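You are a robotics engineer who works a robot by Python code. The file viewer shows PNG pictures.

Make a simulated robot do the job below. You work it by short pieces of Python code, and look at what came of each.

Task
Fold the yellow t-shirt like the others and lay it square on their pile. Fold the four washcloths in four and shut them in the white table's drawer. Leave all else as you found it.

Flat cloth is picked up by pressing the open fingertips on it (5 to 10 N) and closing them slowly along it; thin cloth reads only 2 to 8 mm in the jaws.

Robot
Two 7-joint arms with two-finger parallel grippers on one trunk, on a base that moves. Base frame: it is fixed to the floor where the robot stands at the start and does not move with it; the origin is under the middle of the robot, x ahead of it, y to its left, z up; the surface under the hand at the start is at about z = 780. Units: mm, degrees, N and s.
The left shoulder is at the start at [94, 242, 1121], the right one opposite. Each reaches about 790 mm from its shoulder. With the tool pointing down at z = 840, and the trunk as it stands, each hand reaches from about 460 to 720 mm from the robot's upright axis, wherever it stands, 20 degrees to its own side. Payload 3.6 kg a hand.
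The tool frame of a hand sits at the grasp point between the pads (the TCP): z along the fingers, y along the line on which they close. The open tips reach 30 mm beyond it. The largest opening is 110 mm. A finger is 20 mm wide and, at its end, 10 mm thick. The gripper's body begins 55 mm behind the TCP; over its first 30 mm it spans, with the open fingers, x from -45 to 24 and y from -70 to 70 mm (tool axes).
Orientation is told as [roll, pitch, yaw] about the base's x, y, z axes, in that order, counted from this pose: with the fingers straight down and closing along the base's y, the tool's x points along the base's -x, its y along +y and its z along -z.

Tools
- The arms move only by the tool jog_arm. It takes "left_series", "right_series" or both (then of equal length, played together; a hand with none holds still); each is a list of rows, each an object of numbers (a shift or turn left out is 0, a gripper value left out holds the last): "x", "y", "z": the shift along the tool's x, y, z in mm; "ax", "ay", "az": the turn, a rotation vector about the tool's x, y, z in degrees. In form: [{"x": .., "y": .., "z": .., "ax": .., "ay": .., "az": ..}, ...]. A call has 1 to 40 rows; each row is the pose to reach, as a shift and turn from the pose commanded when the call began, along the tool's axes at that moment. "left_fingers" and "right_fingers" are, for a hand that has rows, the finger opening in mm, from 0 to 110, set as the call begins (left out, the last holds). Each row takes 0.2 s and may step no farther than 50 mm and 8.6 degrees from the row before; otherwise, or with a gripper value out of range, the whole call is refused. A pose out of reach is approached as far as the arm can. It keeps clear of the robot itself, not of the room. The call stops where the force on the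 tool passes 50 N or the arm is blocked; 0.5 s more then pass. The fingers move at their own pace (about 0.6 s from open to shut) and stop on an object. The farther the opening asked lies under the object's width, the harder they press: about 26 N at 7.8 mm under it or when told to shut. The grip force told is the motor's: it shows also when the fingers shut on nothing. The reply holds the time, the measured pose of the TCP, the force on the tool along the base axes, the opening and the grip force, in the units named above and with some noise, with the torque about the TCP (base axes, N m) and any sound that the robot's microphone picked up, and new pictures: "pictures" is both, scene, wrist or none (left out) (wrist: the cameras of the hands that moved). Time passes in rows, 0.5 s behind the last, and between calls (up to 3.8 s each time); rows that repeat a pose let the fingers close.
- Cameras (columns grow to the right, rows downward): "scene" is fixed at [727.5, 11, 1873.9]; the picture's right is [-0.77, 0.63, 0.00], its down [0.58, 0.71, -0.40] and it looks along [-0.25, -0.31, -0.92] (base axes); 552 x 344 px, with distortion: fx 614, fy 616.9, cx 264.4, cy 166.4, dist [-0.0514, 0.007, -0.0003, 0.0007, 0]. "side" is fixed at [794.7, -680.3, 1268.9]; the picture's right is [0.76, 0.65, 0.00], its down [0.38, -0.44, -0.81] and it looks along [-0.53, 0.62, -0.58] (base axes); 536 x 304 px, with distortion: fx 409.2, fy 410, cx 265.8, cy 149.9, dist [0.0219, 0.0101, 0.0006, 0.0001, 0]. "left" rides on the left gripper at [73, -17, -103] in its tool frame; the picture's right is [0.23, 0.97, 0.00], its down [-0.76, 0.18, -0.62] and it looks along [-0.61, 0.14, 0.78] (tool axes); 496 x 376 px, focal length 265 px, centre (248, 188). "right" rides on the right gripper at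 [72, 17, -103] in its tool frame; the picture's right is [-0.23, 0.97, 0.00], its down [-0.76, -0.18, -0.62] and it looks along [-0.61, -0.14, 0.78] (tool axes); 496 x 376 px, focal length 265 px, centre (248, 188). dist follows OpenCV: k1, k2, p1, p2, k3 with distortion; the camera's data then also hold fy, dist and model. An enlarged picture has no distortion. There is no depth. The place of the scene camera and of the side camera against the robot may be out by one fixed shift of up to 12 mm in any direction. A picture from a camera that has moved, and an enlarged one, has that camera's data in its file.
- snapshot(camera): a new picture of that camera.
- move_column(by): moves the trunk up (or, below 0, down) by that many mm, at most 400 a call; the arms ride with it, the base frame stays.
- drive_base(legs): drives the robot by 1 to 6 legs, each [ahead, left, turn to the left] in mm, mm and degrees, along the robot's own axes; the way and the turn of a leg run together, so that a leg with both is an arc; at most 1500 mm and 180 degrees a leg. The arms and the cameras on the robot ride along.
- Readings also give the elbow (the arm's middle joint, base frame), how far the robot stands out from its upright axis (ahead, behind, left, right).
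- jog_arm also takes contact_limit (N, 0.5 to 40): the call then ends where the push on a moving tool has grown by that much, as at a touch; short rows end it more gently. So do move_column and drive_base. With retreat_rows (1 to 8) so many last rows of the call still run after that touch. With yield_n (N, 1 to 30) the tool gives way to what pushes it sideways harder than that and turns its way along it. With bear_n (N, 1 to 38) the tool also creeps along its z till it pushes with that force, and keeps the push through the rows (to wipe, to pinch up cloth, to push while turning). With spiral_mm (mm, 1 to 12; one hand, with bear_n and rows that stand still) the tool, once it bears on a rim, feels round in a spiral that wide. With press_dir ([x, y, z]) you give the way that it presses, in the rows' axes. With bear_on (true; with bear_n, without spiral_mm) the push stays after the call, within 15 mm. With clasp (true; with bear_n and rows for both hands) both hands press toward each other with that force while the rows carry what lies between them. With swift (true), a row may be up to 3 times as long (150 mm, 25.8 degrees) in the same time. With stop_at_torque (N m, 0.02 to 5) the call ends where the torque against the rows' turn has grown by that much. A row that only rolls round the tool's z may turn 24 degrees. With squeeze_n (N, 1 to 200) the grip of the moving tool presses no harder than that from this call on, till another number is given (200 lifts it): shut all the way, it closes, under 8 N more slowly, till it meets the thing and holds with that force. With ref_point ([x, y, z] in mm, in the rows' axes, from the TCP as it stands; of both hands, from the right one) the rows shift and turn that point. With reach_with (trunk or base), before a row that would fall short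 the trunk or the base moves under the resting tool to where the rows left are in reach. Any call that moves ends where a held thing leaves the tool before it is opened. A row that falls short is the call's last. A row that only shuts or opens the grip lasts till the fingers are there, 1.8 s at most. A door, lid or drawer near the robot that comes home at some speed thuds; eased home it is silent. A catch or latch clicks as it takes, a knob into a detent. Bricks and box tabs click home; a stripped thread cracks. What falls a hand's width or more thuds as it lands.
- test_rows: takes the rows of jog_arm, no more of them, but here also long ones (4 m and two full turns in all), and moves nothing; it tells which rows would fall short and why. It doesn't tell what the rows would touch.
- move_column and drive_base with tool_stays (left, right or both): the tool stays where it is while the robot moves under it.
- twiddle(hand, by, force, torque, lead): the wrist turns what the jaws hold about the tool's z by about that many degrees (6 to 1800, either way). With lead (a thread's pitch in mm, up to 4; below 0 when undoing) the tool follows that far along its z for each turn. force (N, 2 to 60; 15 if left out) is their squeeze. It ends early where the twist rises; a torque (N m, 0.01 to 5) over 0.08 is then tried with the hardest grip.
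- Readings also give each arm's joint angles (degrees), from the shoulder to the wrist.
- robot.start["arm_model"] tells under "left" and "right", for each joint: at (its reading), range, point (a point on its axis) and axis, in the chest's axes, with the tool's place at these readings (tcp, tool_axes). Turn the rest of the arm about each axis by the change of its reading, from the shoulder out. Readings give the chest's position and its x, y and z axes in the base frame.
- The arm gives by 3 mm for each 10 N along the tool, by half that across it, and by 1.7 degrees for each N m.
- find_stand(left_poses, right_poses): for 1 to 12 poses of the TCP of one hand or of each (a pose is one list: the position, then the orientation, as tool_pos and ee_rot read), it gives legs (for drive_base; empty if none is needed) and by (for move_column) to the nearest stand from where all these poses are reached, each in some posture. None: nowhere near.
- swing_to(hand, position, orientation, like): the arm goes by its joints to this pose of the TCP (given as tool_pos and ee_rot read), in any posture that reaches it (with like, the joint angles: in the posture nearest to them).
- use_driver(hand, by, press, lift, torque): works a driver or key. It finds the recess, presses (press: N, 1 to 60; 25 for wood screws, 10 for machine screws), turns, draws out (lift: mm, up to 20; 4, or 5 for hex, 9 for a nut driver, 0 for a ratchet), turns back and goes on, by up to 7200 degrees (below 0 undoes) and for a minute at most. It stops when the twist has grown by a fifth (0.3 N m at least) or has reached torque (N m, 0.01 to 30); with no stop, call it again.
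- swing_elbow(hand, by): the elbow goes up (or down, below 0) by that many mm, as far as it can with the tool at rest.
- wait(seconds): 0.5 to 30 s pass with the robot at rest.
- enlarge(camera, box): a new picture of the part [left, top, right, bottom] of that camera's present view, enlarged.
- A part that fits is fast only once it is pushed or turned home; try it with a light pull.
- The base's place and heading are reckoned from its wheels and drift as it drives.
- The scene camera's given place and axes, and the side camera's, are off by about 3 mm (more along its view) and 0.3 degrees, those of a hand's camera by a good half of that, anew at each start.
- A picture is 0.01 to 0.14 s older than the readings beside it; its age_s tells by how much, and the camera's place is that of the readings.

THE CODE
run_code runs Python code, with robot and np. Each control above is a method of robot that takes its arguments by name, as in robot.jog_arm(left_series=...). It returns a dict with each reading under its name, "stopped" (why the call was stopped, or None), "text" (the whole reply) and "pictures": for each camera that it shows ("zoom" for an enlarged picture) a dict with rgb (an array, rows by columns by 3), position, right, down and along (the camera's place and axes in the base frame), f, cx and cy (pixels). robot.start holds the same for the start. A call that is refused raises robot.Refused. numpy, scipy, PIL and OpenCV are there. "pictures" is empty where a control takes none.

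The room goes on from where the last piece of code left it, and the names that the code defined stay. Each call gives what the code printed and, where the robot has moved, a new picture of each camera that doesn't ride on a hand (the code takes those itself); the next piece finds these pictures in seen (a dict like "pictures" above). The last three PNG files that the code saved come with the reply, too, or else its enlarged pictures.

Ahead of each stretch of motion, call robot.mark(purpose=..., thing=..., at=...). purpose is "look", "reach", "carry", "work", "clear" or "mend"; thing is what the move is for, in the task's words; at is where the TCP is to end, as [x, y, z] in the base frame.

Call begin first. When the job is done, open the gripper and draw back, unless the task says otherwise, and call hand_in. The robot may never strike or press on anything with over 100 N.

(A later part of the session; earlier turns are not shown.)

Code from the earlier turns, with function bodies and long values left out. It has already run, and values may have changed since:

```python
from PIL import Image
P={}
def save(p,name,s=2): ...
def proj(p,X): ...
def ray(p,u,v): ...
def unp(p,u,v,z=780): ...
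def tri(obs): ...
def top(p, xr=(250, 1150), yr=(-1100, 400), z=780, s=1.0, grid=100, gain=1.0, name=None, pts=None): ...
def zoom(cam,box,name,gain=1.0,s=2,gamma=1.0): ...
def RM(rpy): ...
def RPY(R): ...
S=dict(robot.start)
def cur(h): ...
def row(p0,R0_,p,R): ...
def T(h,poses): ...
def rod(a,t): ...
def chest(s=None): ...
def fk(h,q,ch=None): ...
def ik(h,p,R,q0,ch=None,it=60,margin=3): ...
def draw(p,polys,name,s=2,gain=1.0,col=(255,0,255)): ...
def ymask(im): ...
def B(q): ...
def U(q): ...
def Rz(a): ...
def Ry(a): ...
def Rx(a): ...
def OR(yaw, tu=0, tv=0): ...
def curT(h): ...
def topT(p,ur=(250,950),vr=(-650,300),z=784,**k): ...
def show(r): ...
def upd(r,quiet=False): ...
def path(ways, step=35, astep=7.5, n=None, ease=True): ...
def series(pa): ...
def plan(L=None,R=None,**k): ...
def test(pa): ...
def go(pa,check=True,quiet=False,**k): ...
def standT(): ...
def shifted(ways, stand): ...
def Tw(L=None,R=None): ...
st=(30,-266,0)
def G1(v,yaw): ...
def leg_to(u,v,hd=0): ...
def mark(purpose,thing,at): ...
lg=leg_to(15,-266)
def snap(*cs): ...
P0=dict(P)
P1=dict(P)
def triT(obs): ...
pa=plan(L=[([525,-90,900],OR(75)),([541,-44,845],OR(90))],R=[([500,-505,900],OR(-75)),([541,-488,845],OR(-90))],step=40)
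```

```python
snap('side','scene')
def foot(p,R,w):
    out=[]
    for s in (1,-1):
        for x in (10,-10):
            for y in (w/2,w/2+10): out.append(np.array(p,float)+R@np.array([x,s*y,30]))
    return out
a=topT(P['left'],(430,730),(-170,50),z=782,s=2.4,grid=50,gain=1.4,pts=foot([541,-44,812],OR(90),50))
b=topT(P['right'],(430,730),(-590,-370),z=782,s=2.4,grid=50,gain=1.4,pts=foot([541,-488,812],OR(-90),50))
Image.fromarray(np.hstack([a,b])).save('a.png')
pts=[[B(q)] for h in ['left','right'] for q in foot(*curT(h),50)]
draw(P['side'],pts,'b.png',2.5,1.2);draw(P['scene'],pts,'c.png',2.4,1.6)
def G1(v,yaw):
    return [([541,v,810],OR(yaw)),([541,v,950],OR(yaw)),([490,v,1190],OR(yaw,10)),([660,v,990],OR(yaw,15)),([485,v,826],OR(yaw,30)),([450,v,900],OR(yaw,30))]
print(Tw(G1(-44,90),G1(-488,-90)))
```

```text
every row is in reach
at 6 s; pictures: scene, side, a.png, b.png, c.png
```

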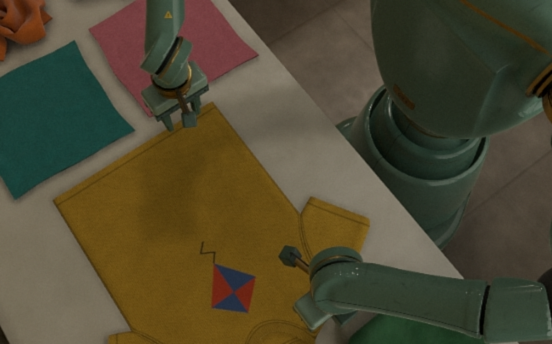

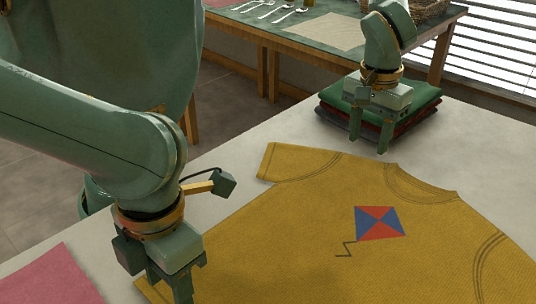

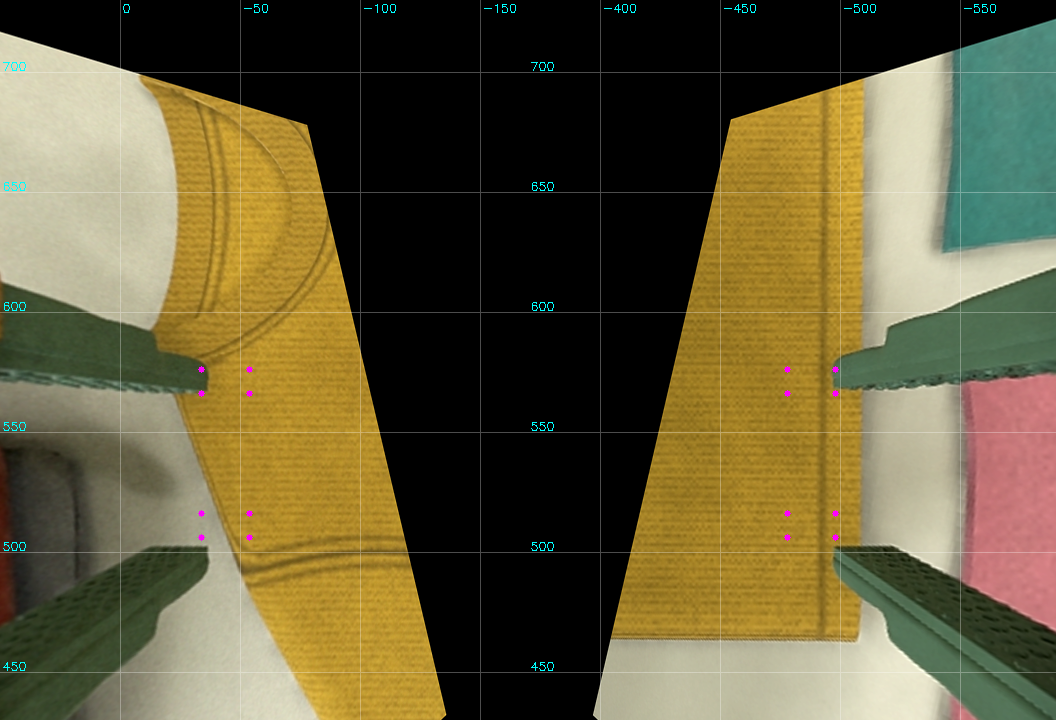

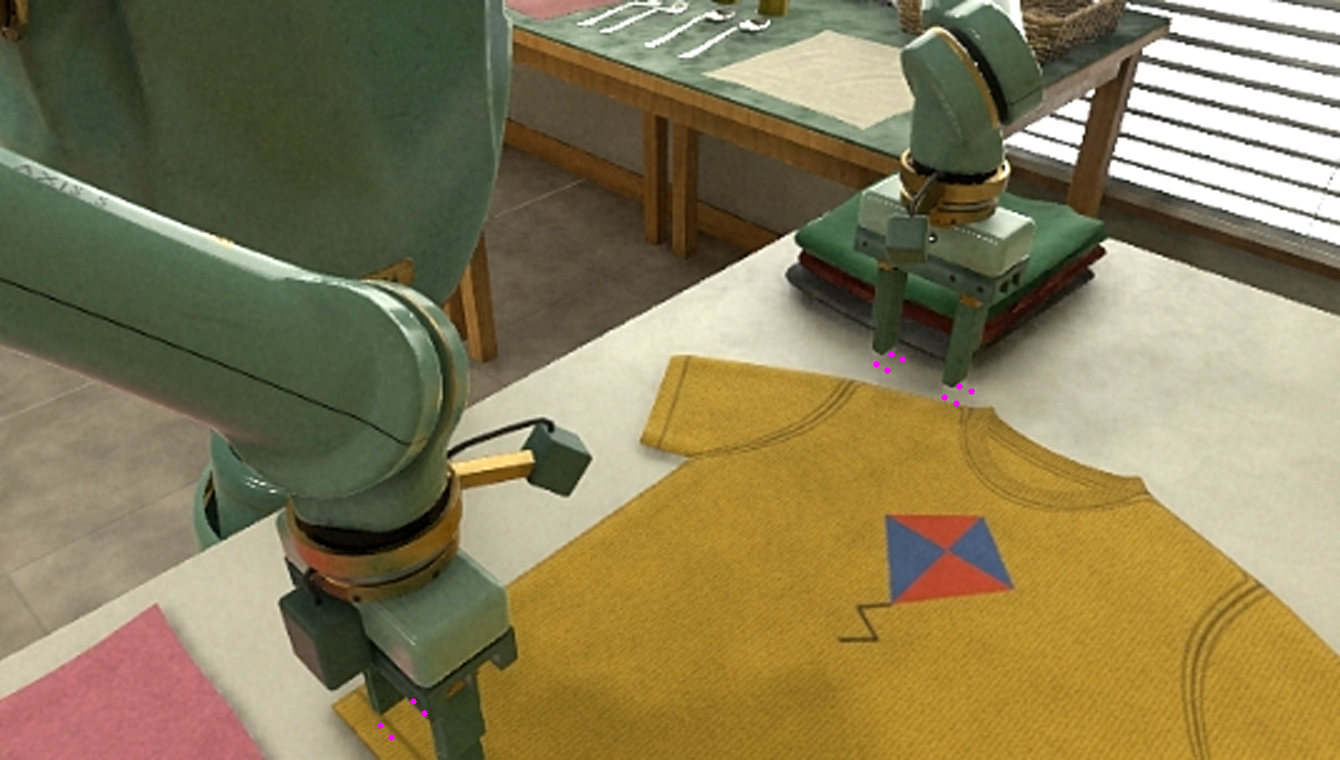

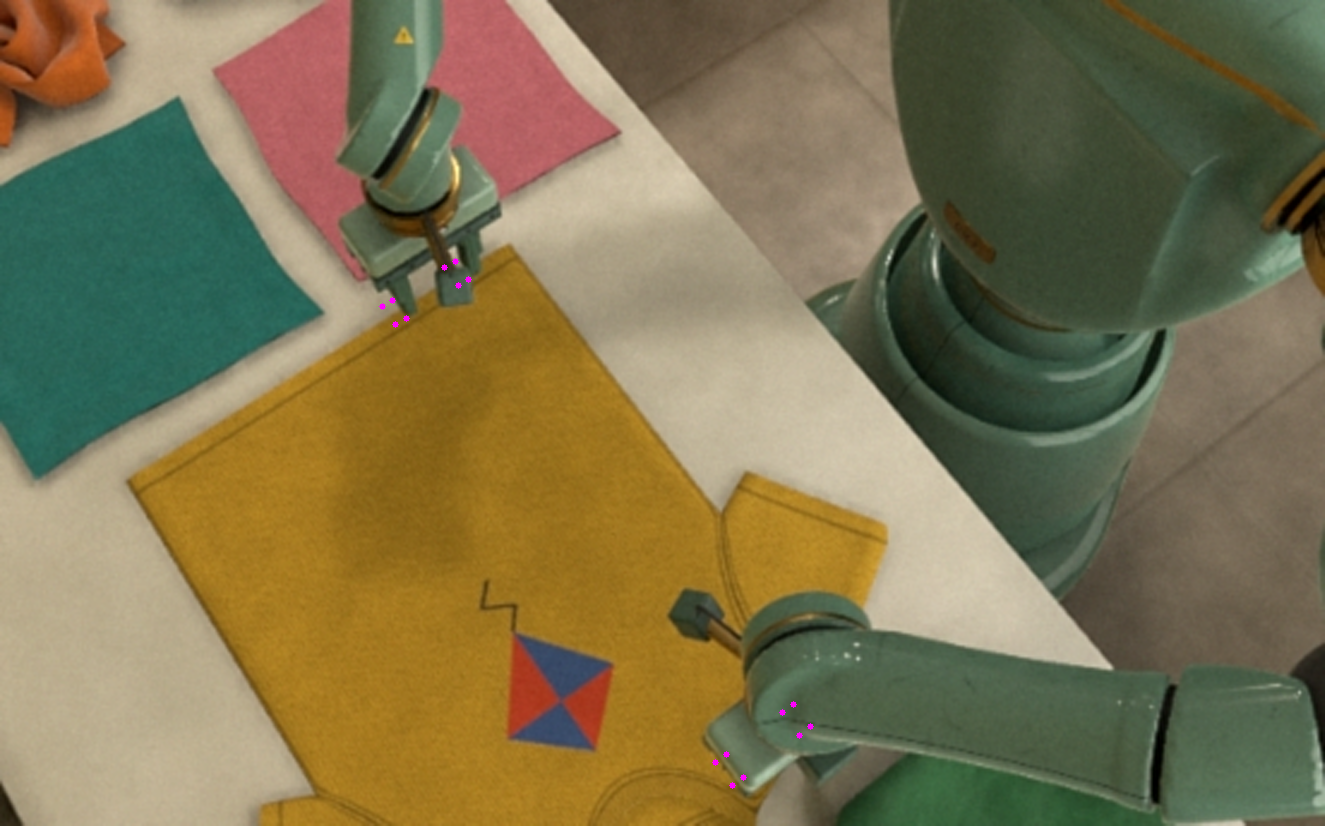

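```python
def still(hs,n): return {h+'_series':[dict(x=0.) for _ in range(n)] for h in hs}
mark('reach','yellow t-shirt',[550,-51,812])
pa=plan(L=[([550,-51,820],OR(90))],R=[([550,-493,820],OR(-90))],step=15)
r=go(pa,quiet=True)
r=upd(robot.jog_arm(**still(['left','right'],3),bear_n=7,pictures='wrist'))
print(r['text'][:300])
save(P['right'],'a.png');save(P['left'],'b.png')
```

```text
t 8.4 stopped: None
  left uvz [549.2 -51.1 813.4] rpy [-0.4, 0.0, 86.5] F [0.0, 0.1, 0.2] w 50.4 g 0.0 q [107, 37, -120, 93, -108, 74, -56]
  right uvz [ 549.2 -492.4  813.8] rpy [-0.1, 0.0, -93.5] F [0.1, -0.3, 0.4] w 50.4 g 0.0 q [-65, 147, 48, 92, -96, 65, -56]
   left_mean force : [0.14, -0.05, 0.12]
   right_mean force : [0.23, 0.04, 0.11]
   left joints allow a turn about the tool's z of : [110.0, -260.0]
   right joints allow a turn about the tool's z of : [220.0, -110.0]
time: 8.4
left_tool_pos: [545.0, -85.0, 813.4]
left_ee_rot: [-0.4, 0.0, 86.5]
left_contact_force: [0.0, 0.1, 0.2]
left_mean force: [0.14, -0.05, 0.12]
left_ft_torque: [0.0, 0.0, 0.01]
left_gripper_width: 50.4
left_finger_force: 0.0
left_joint angles: [107.4, 37.4, -119.9, 93.4, -108.1, 74.3, -56.2]
at 8 s; pictures: scene, side, a.png, b.png
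```

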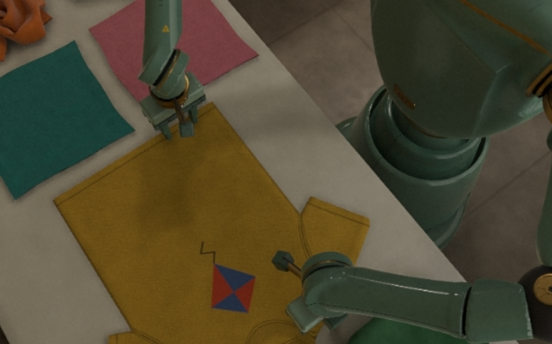

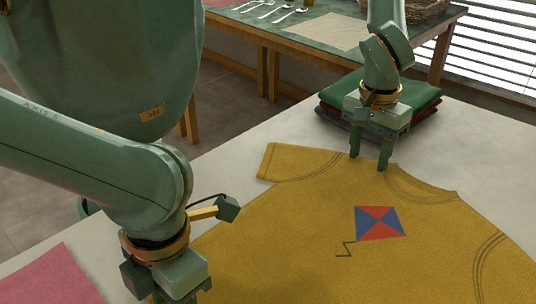

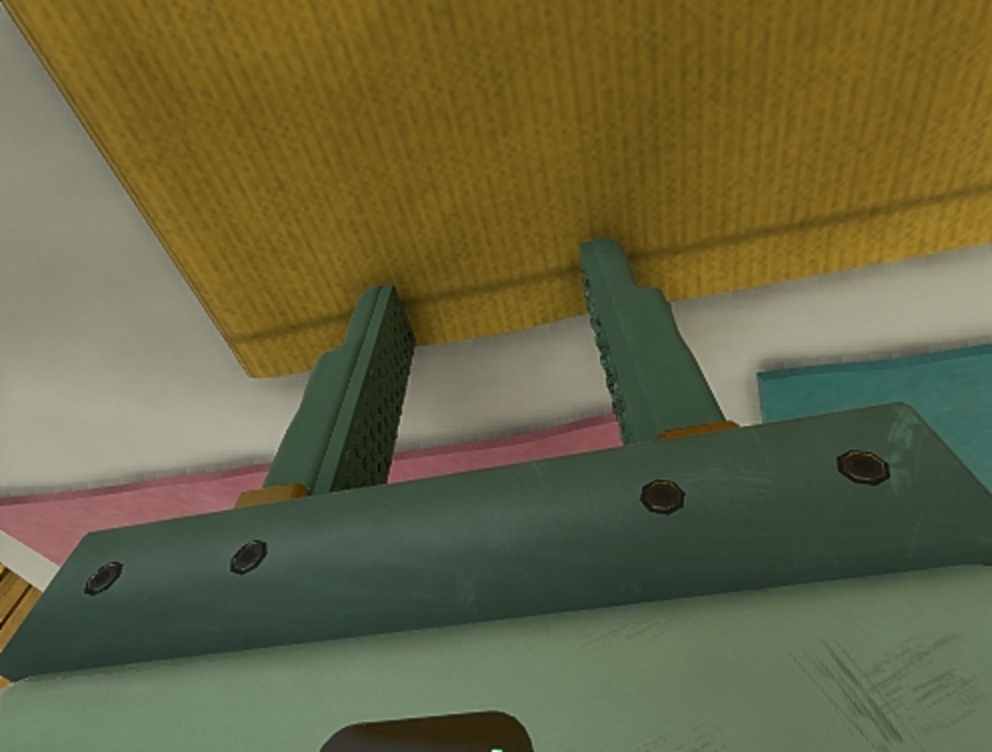

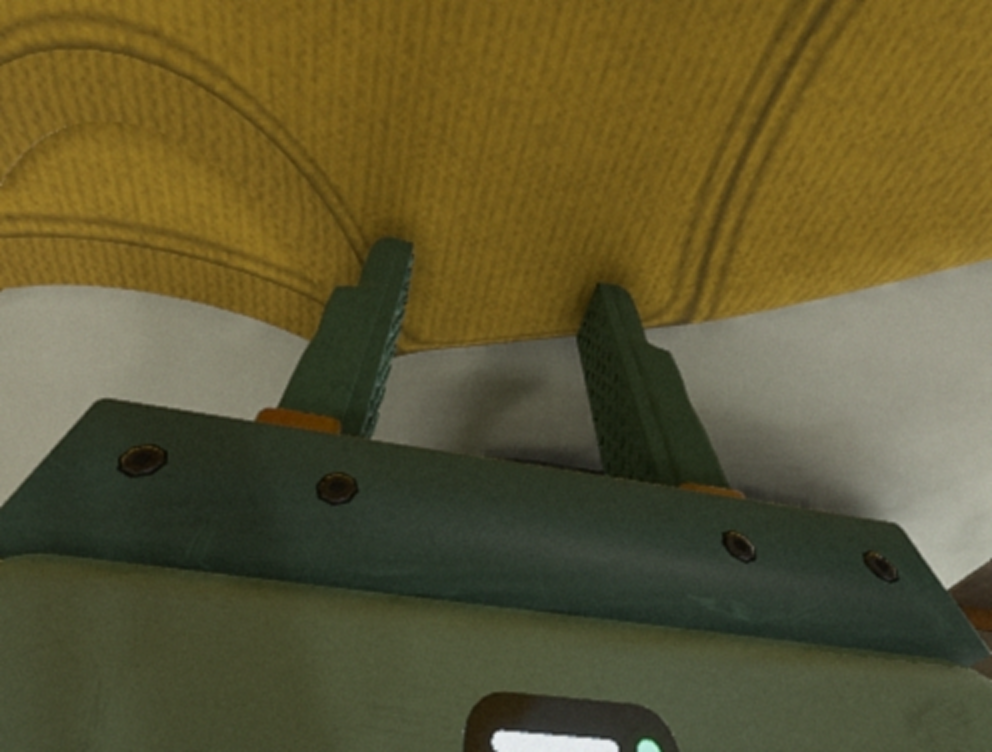

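```python
print(Tw([([549,-51,803],OR(90))],[([549,-492.5,803],OR(-90))]))
r=upd(robot.jog_arm(**still(['left','right'],5),bear_n=7,pictures='wrist'))
snap('side','scene')
save(P['right'],'a.png');save(P['left'],'b.png')
z=zoom('side',[330,130,410,185],'c.png',1.3)
```

```text
every row is in reach
t 9.6 stopped: None
  left uvz [550.1 -50.8 808.3] rpy [-0.4, 0.1, 86.5] F [-0.2, 0.0, 8.2] w 50.4 g 0.4 q [107, 37, -120, 93, -108, 74, -56]
  right uvz [ 549.1 -492.5  812.6] rpy [0.1, 0.0, -93.5] F [1.6, -0.2, 6.8] w 50.4 g 0.1 q [-65, 147, 48, 92, -96, 64, -56]
   left_mean force : [-0.22, -0.18, 3.59]
   right_mean force : [1.02, -0.15, 5.63]
   left joints allow a turn about the tool's z of : [110.0, -260.0]
   right joints allow a turn about the tool's z of : [220.0, -110.0]
at 10 s; pictures: scene, side, a.png, b.png, c.png
```

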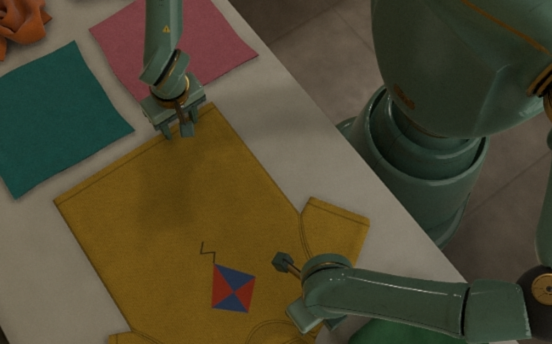

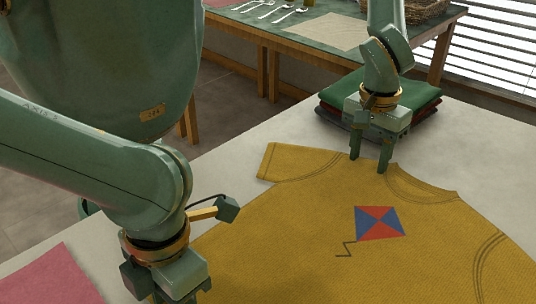

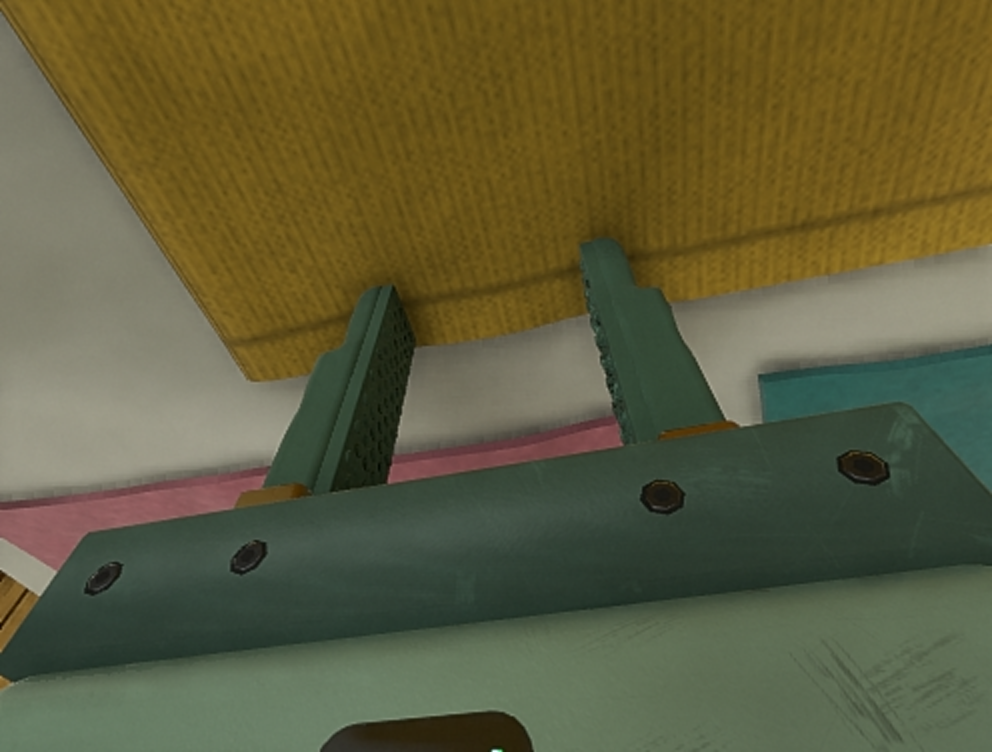

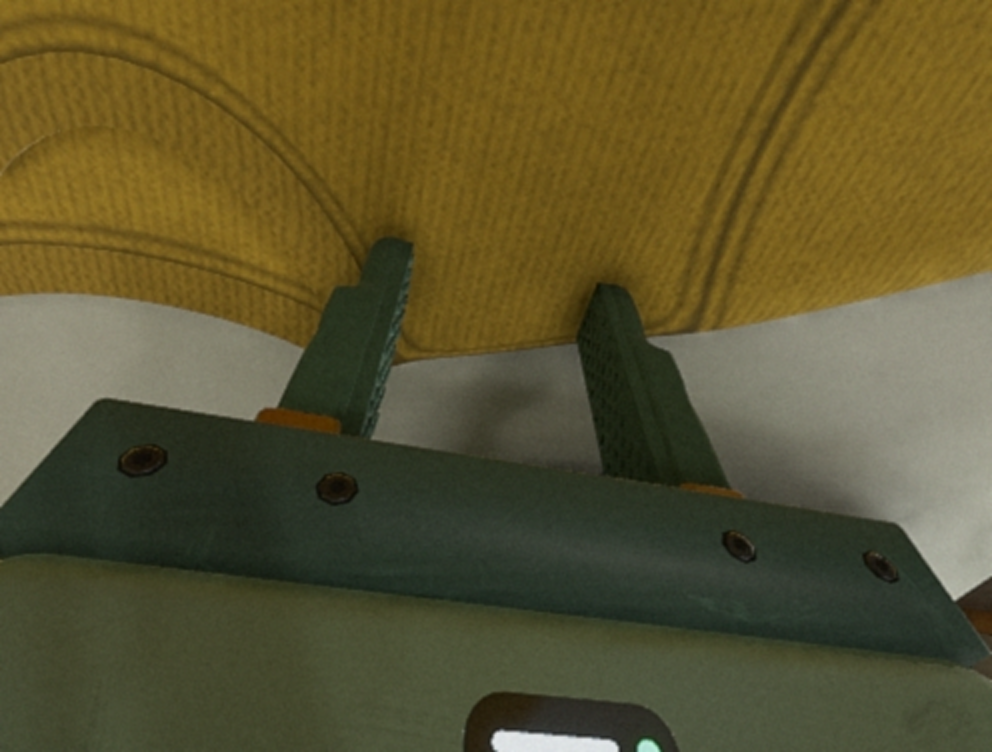

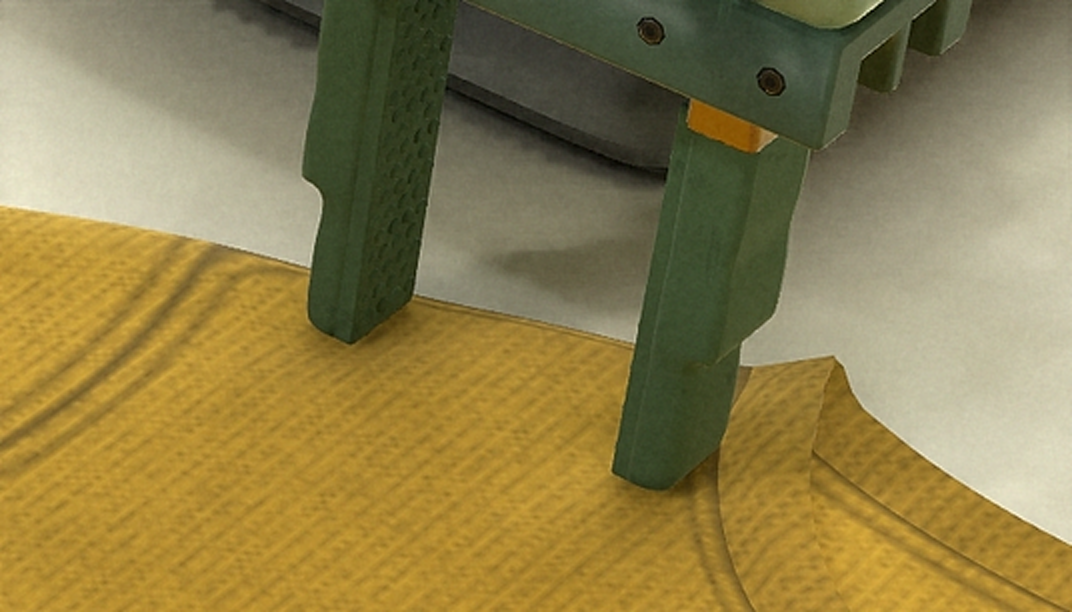

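```python
Xs=U(unp(z,176,172,784));print('side sees finger corner at',Xs.round(1),'robot says',(525,-61,778))
mark('work','yellow t-shirt',[550,-51,809])
r=upd(robot.jog_arm(**still(['left','right'],8),bear_n=7,left_fingers=0,right_fingers=0,squeeze_n=20,pictures='wrist'))
save(P['right'],'a.png');save(P['left'],'b.png')
z=zoom('side',[310,120,430,200],'c.png',1.3)
```

```text
side sees finger corner at [515.5 -53.6 784. ] robot says (525, -61, 778)
t 13.1 stopped: None
  left uvz [550.4 -51.3 808.4] rpy [-0.7, 0.1, 86.4] F [0.2, -0.4, 6.3] w 4.0 g 25.9 q [107, 37, -120, 93, -108, 74, -56]
  right uvz [ 548.6 -492.3  812.6] rpy [0.0, 0.2, -93.7] F [0.2, 1.2, 7.8] w 3.6 g 22.3 q [-65, 147, 48, 92, -96, 64, -56]
   left_mean force : [0.09, -0.14, 6.98]
   right_mean force : [0.12, 0.75, 7.01]
   left joints allow a turn about the tool's z of : [110.0, -260.0]
   right joints allow a turn about the tool's z of : [220.0, -110.0]
at 13 s; pictures: scene, side, a.png, b.png, c.png
```

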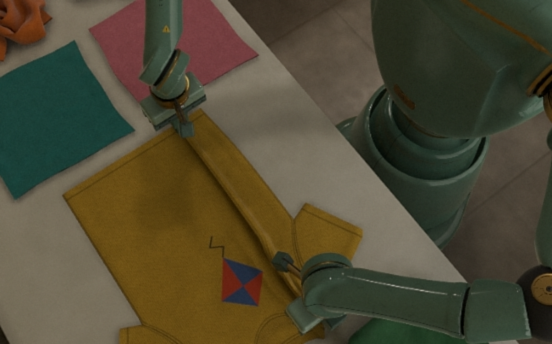

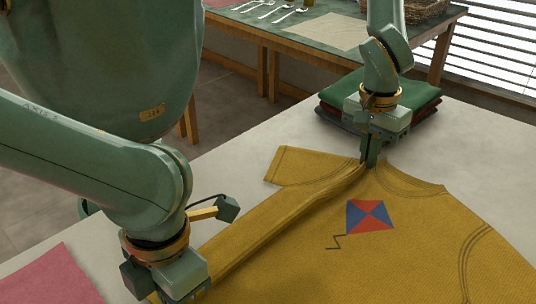

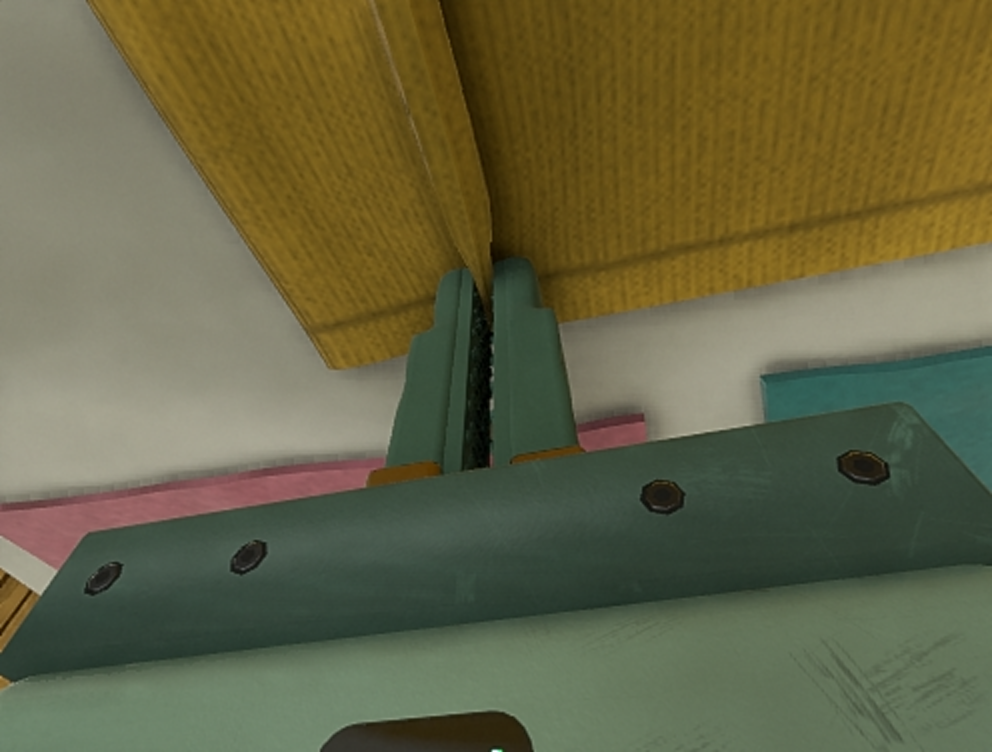

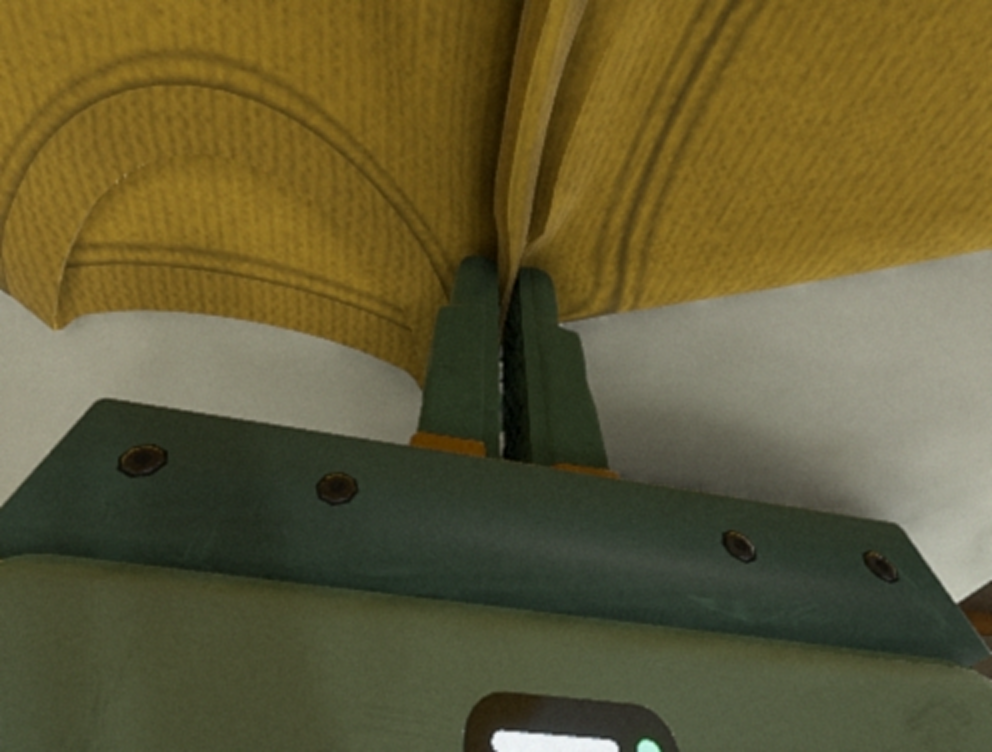

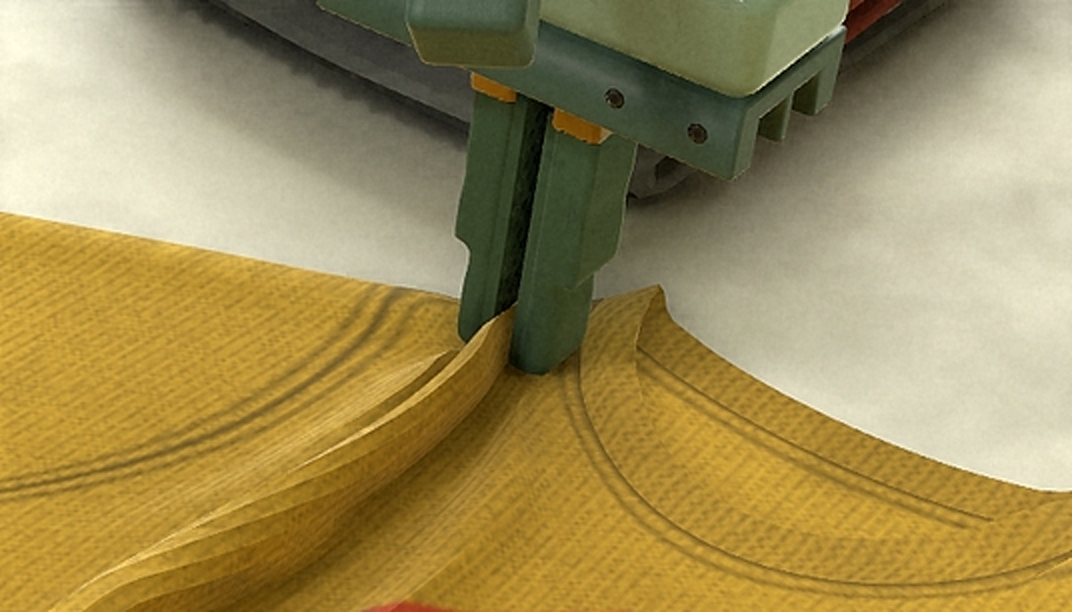

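```python
OFF=np.array([9.5,-7,-5.])
def fixcam(c,p):
    if c in('scene','side') and not p.get('fixed'):
        p=dict(p);p['position']=p['position']+B(OFF);p['fixed']=True
    return p
def snap(*cs):
    for c in cs: P[c]=fixcam(c,robot.snapshot(camera=c)['pictures'][c])
def zoom(cam,box,name=None,gain=1.0,s=2,gamma=1.0):
    z=fixcam(cam,robot.enlarge(camera=cam,box=box)['pictures']['zoom'])
    im=np.clip(255*(z['rgb']/255.*gain)**gamma,0,255).astype(np.uint8)
    if name: save(im,name,s)
    return z
def G(p,g): return np.clip(p['rgb']*float(g),0,255).astype(np.uint8)
def hands(name='h.png',s=1.5,g=1.4): save(np.hstack([G(P['left'],g),G(P['right'],g)]),name,s)
mark('work','yellow t-shirt',[500,-51,1185])
pa=plan(L=[([550,-51,880],OR(90)),([500,-50,1185],OR(90,10))],R=[([549,-492.5,884],OR(-90)),([499,-493.5,1189],OR(-90,10))],step=25)
r=go(pa,squeeze_n=200)
snap('left','right','side','scene');hands();save(G(P['side'],1.2),'a.png');save(G(P['scene'],1.6),'b.png')
```

```text
t 17.0 stopped: None
  left uvz [ 502.2  -50.8 1181.8] rpy [-9.4, -0.1, 86.4] F [0.0, -0.3, -0.2] w 4.0 g 26.6 q [153, 41, -113, 98, -96, 113, -76]
  right uvz [ 499.5 -492.1 1185.4] rpy [10.0, -0.4, -93.6] F [0.3, 0.6, -0.5] w 3.6 g 21.8 q [-18, 142, 55, 98, -86, 104, -76]
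   left joints allow a turn about the tool's z of : [90.0, -250.0]
   right joints allow a turn about the tool's z of : [250.0, -90.0]
at 17 s; pictures: scene, side, h.png, a.png, b.png
```

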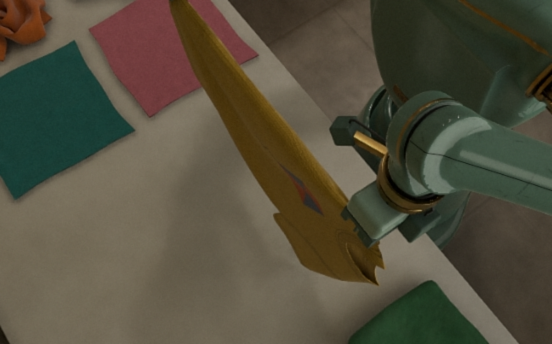

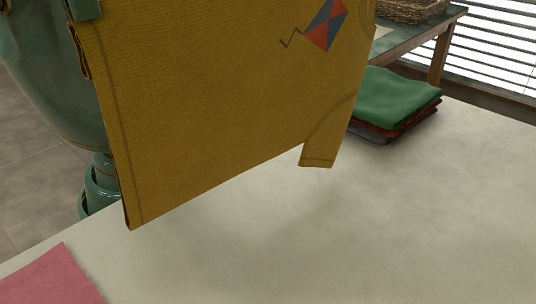

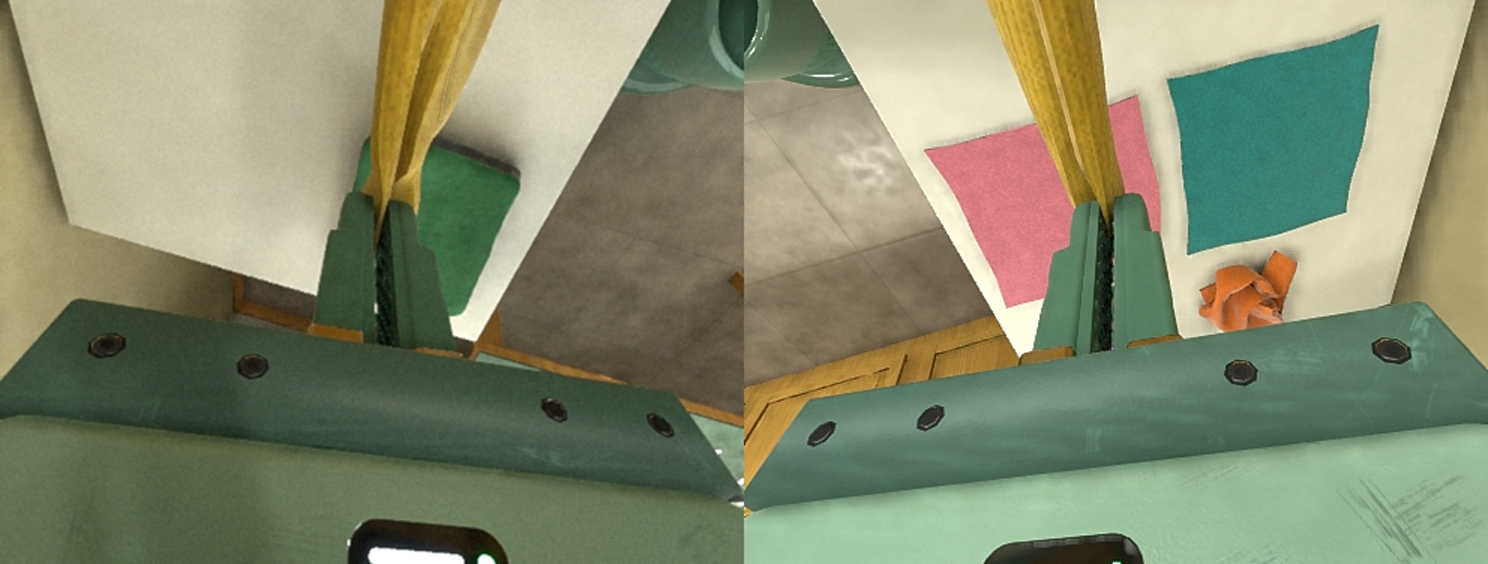

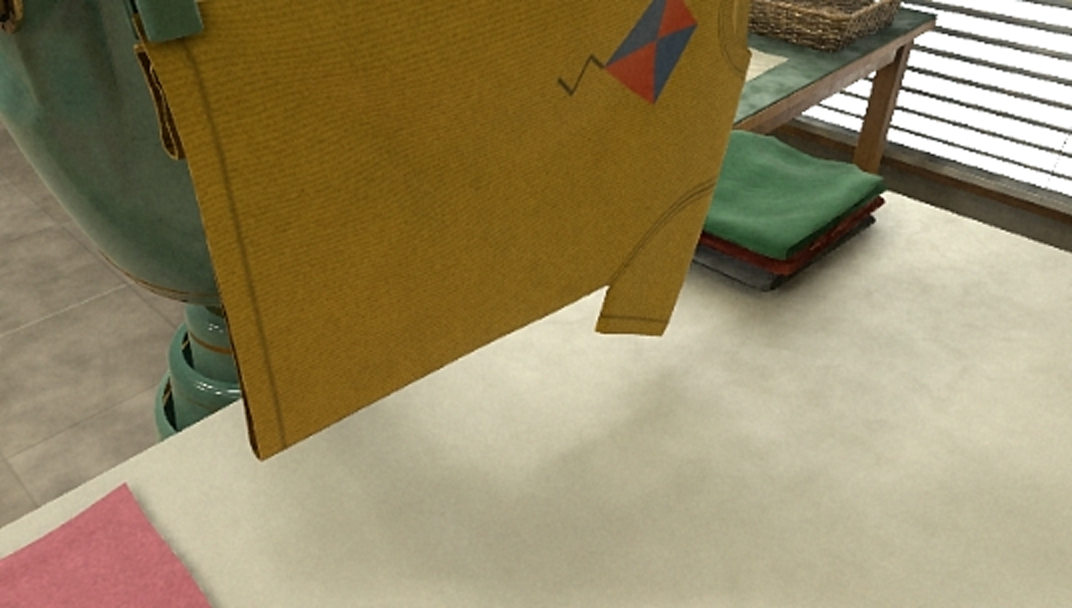

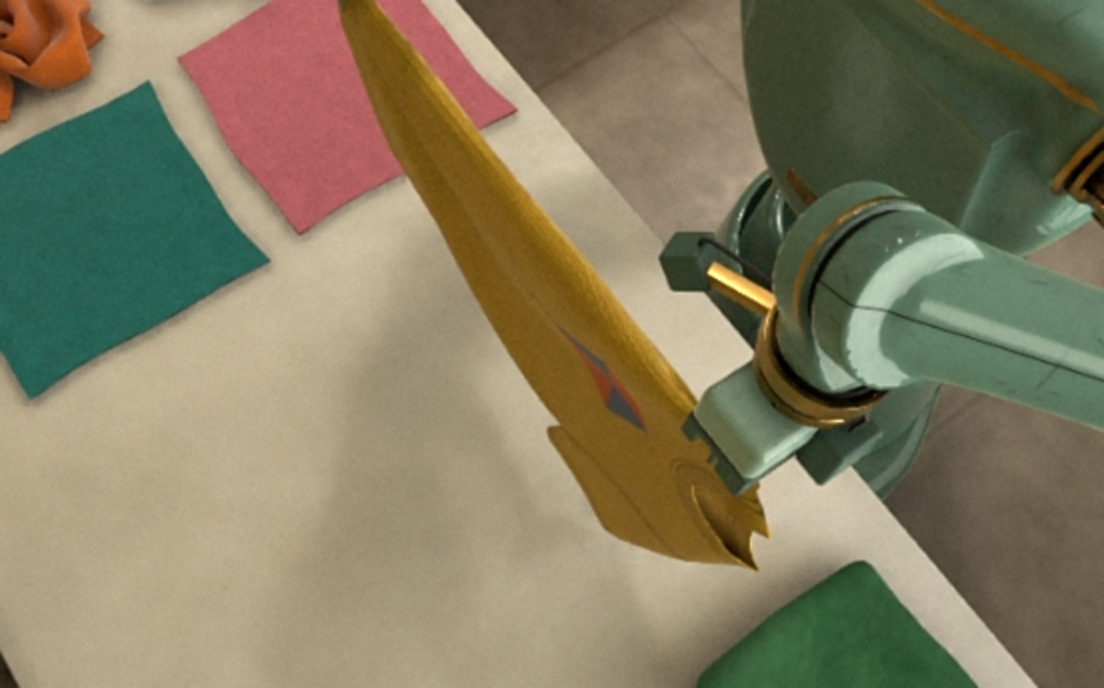

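```python
sd,sc=P['side'],P['scene']
print('sleeve top corner',triT([(sd,662/2,336/2),(sc,607/2,533/2)]))
print('sleeve low corner',triT([(sd,596/2,331/2),(sc,548/2,427/2)]))
def onplane(p,x,y,axis,val):
    o=U(p['position']);d=U(ray(p,x,y));return (o+d*(val-o[axis])/d[axis]).round(1)
print('hem corner',onplane(sd,261/2,460/2,1,-508),onplane(sd,261/2,460/2,0,505))
print('flap corner',onplane(sd,175/2,159/2,1,-508))
z=zoom('side',[40,0,160,100],'a.png',2.0)
z=zoom('scene',[250,170,420,300],'b.png',2.0)
topT(P['right'],(250,1000),(-1150,-450),z=783,s=1.2,name='c.png');P2=dict(P)
```

```text
sleeve top corner (array([ 520.7, -129. ,  797.5]), array([0.7, 0.7]))
sleeve low corner (array([ 517.9, -223.9,  855.3]), array([0., 0.]))
hem corner [ 503.1 -508.   912.5] [ 505.  -508.7  914.5]
flap corner [ 500.1 -508.  1101.4]
at 18 s; pictures: a.png, b.png, c.png
```

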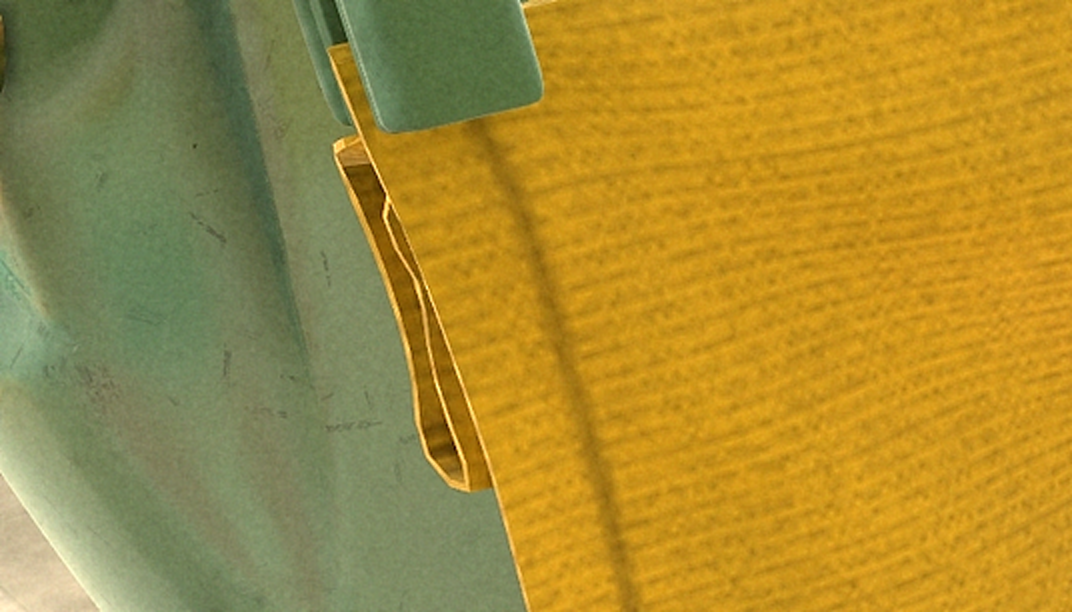

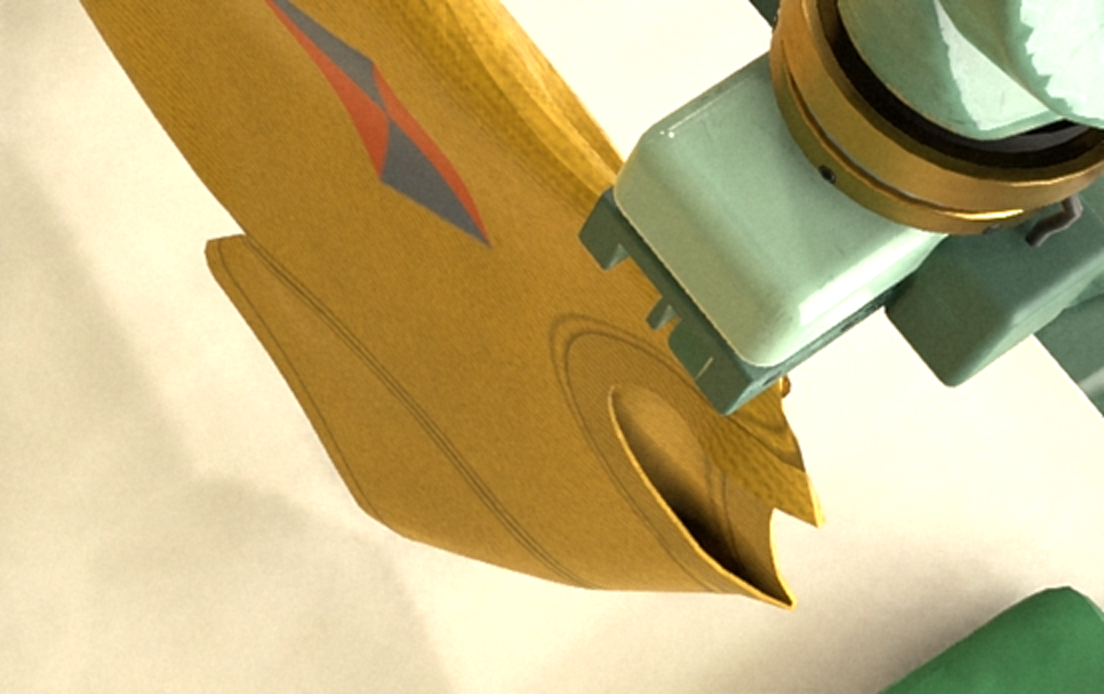

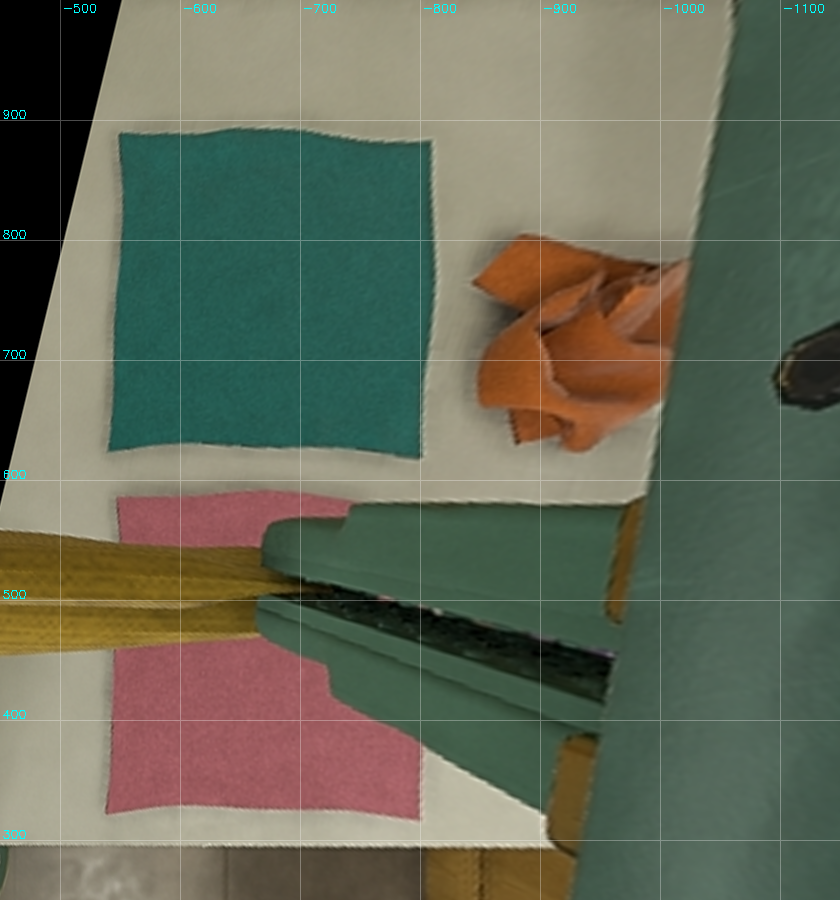

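```python
ZT={'left':778.3,'right':782.5}   # fingertip height when pressing on the shirt
def tipw(h,u,v,hh,R): return (np.array([u,v,ZT[h]+hh])-30*R[:,2],R)
def two(pts,vl,vr,yl=90,yr=-90):
    return dict(L=[tipw('left',u,vl,hh,OR(yl,t)) for u,hh,t in pts],R=[tipw('right',u,vr,hh,OR(yr,t)) for u,hh,t in pts])
pa=plan(**two([(455,374,5),(490,348,8),(580,258,12),(672,166,15)],-52,-495.5),step=17)
print(len(pa['left']))
mark('work','yellow t-shirt',pa['left'][-1][0])
r=go(pa)
snap('left','right','side','scene');hands();save(G(P['side'],1.2),'a.png');save(G(P['scene'],1.6),'b.png')
```

```text
22
t 23.1 stopped: None
  left uvz [665.4 -51.4 973.2] rpy [-14.9, -0.2, 86.4] F [-0.2, -0.8, -0.4] w 4.0 g 25.6 q [118, 32, -111, 76, -108, 84, -71]
  right uvz [ 664.6 -495.1  977.4] rpy [14.7, 0.2, -93.6] F [-0.4, 0.7, 0.0] w 3.6 g 21.9 q [-64, 147, 74, 76, -112, 88, -74]
   left joints allow a turn about the tool's z of : [100.0, -260.0]
   right joints allow a turn about the tool's z of : [240.0, -100.0]
at 23 s; pictures: scene, side, h.png, a.png, b.png
```

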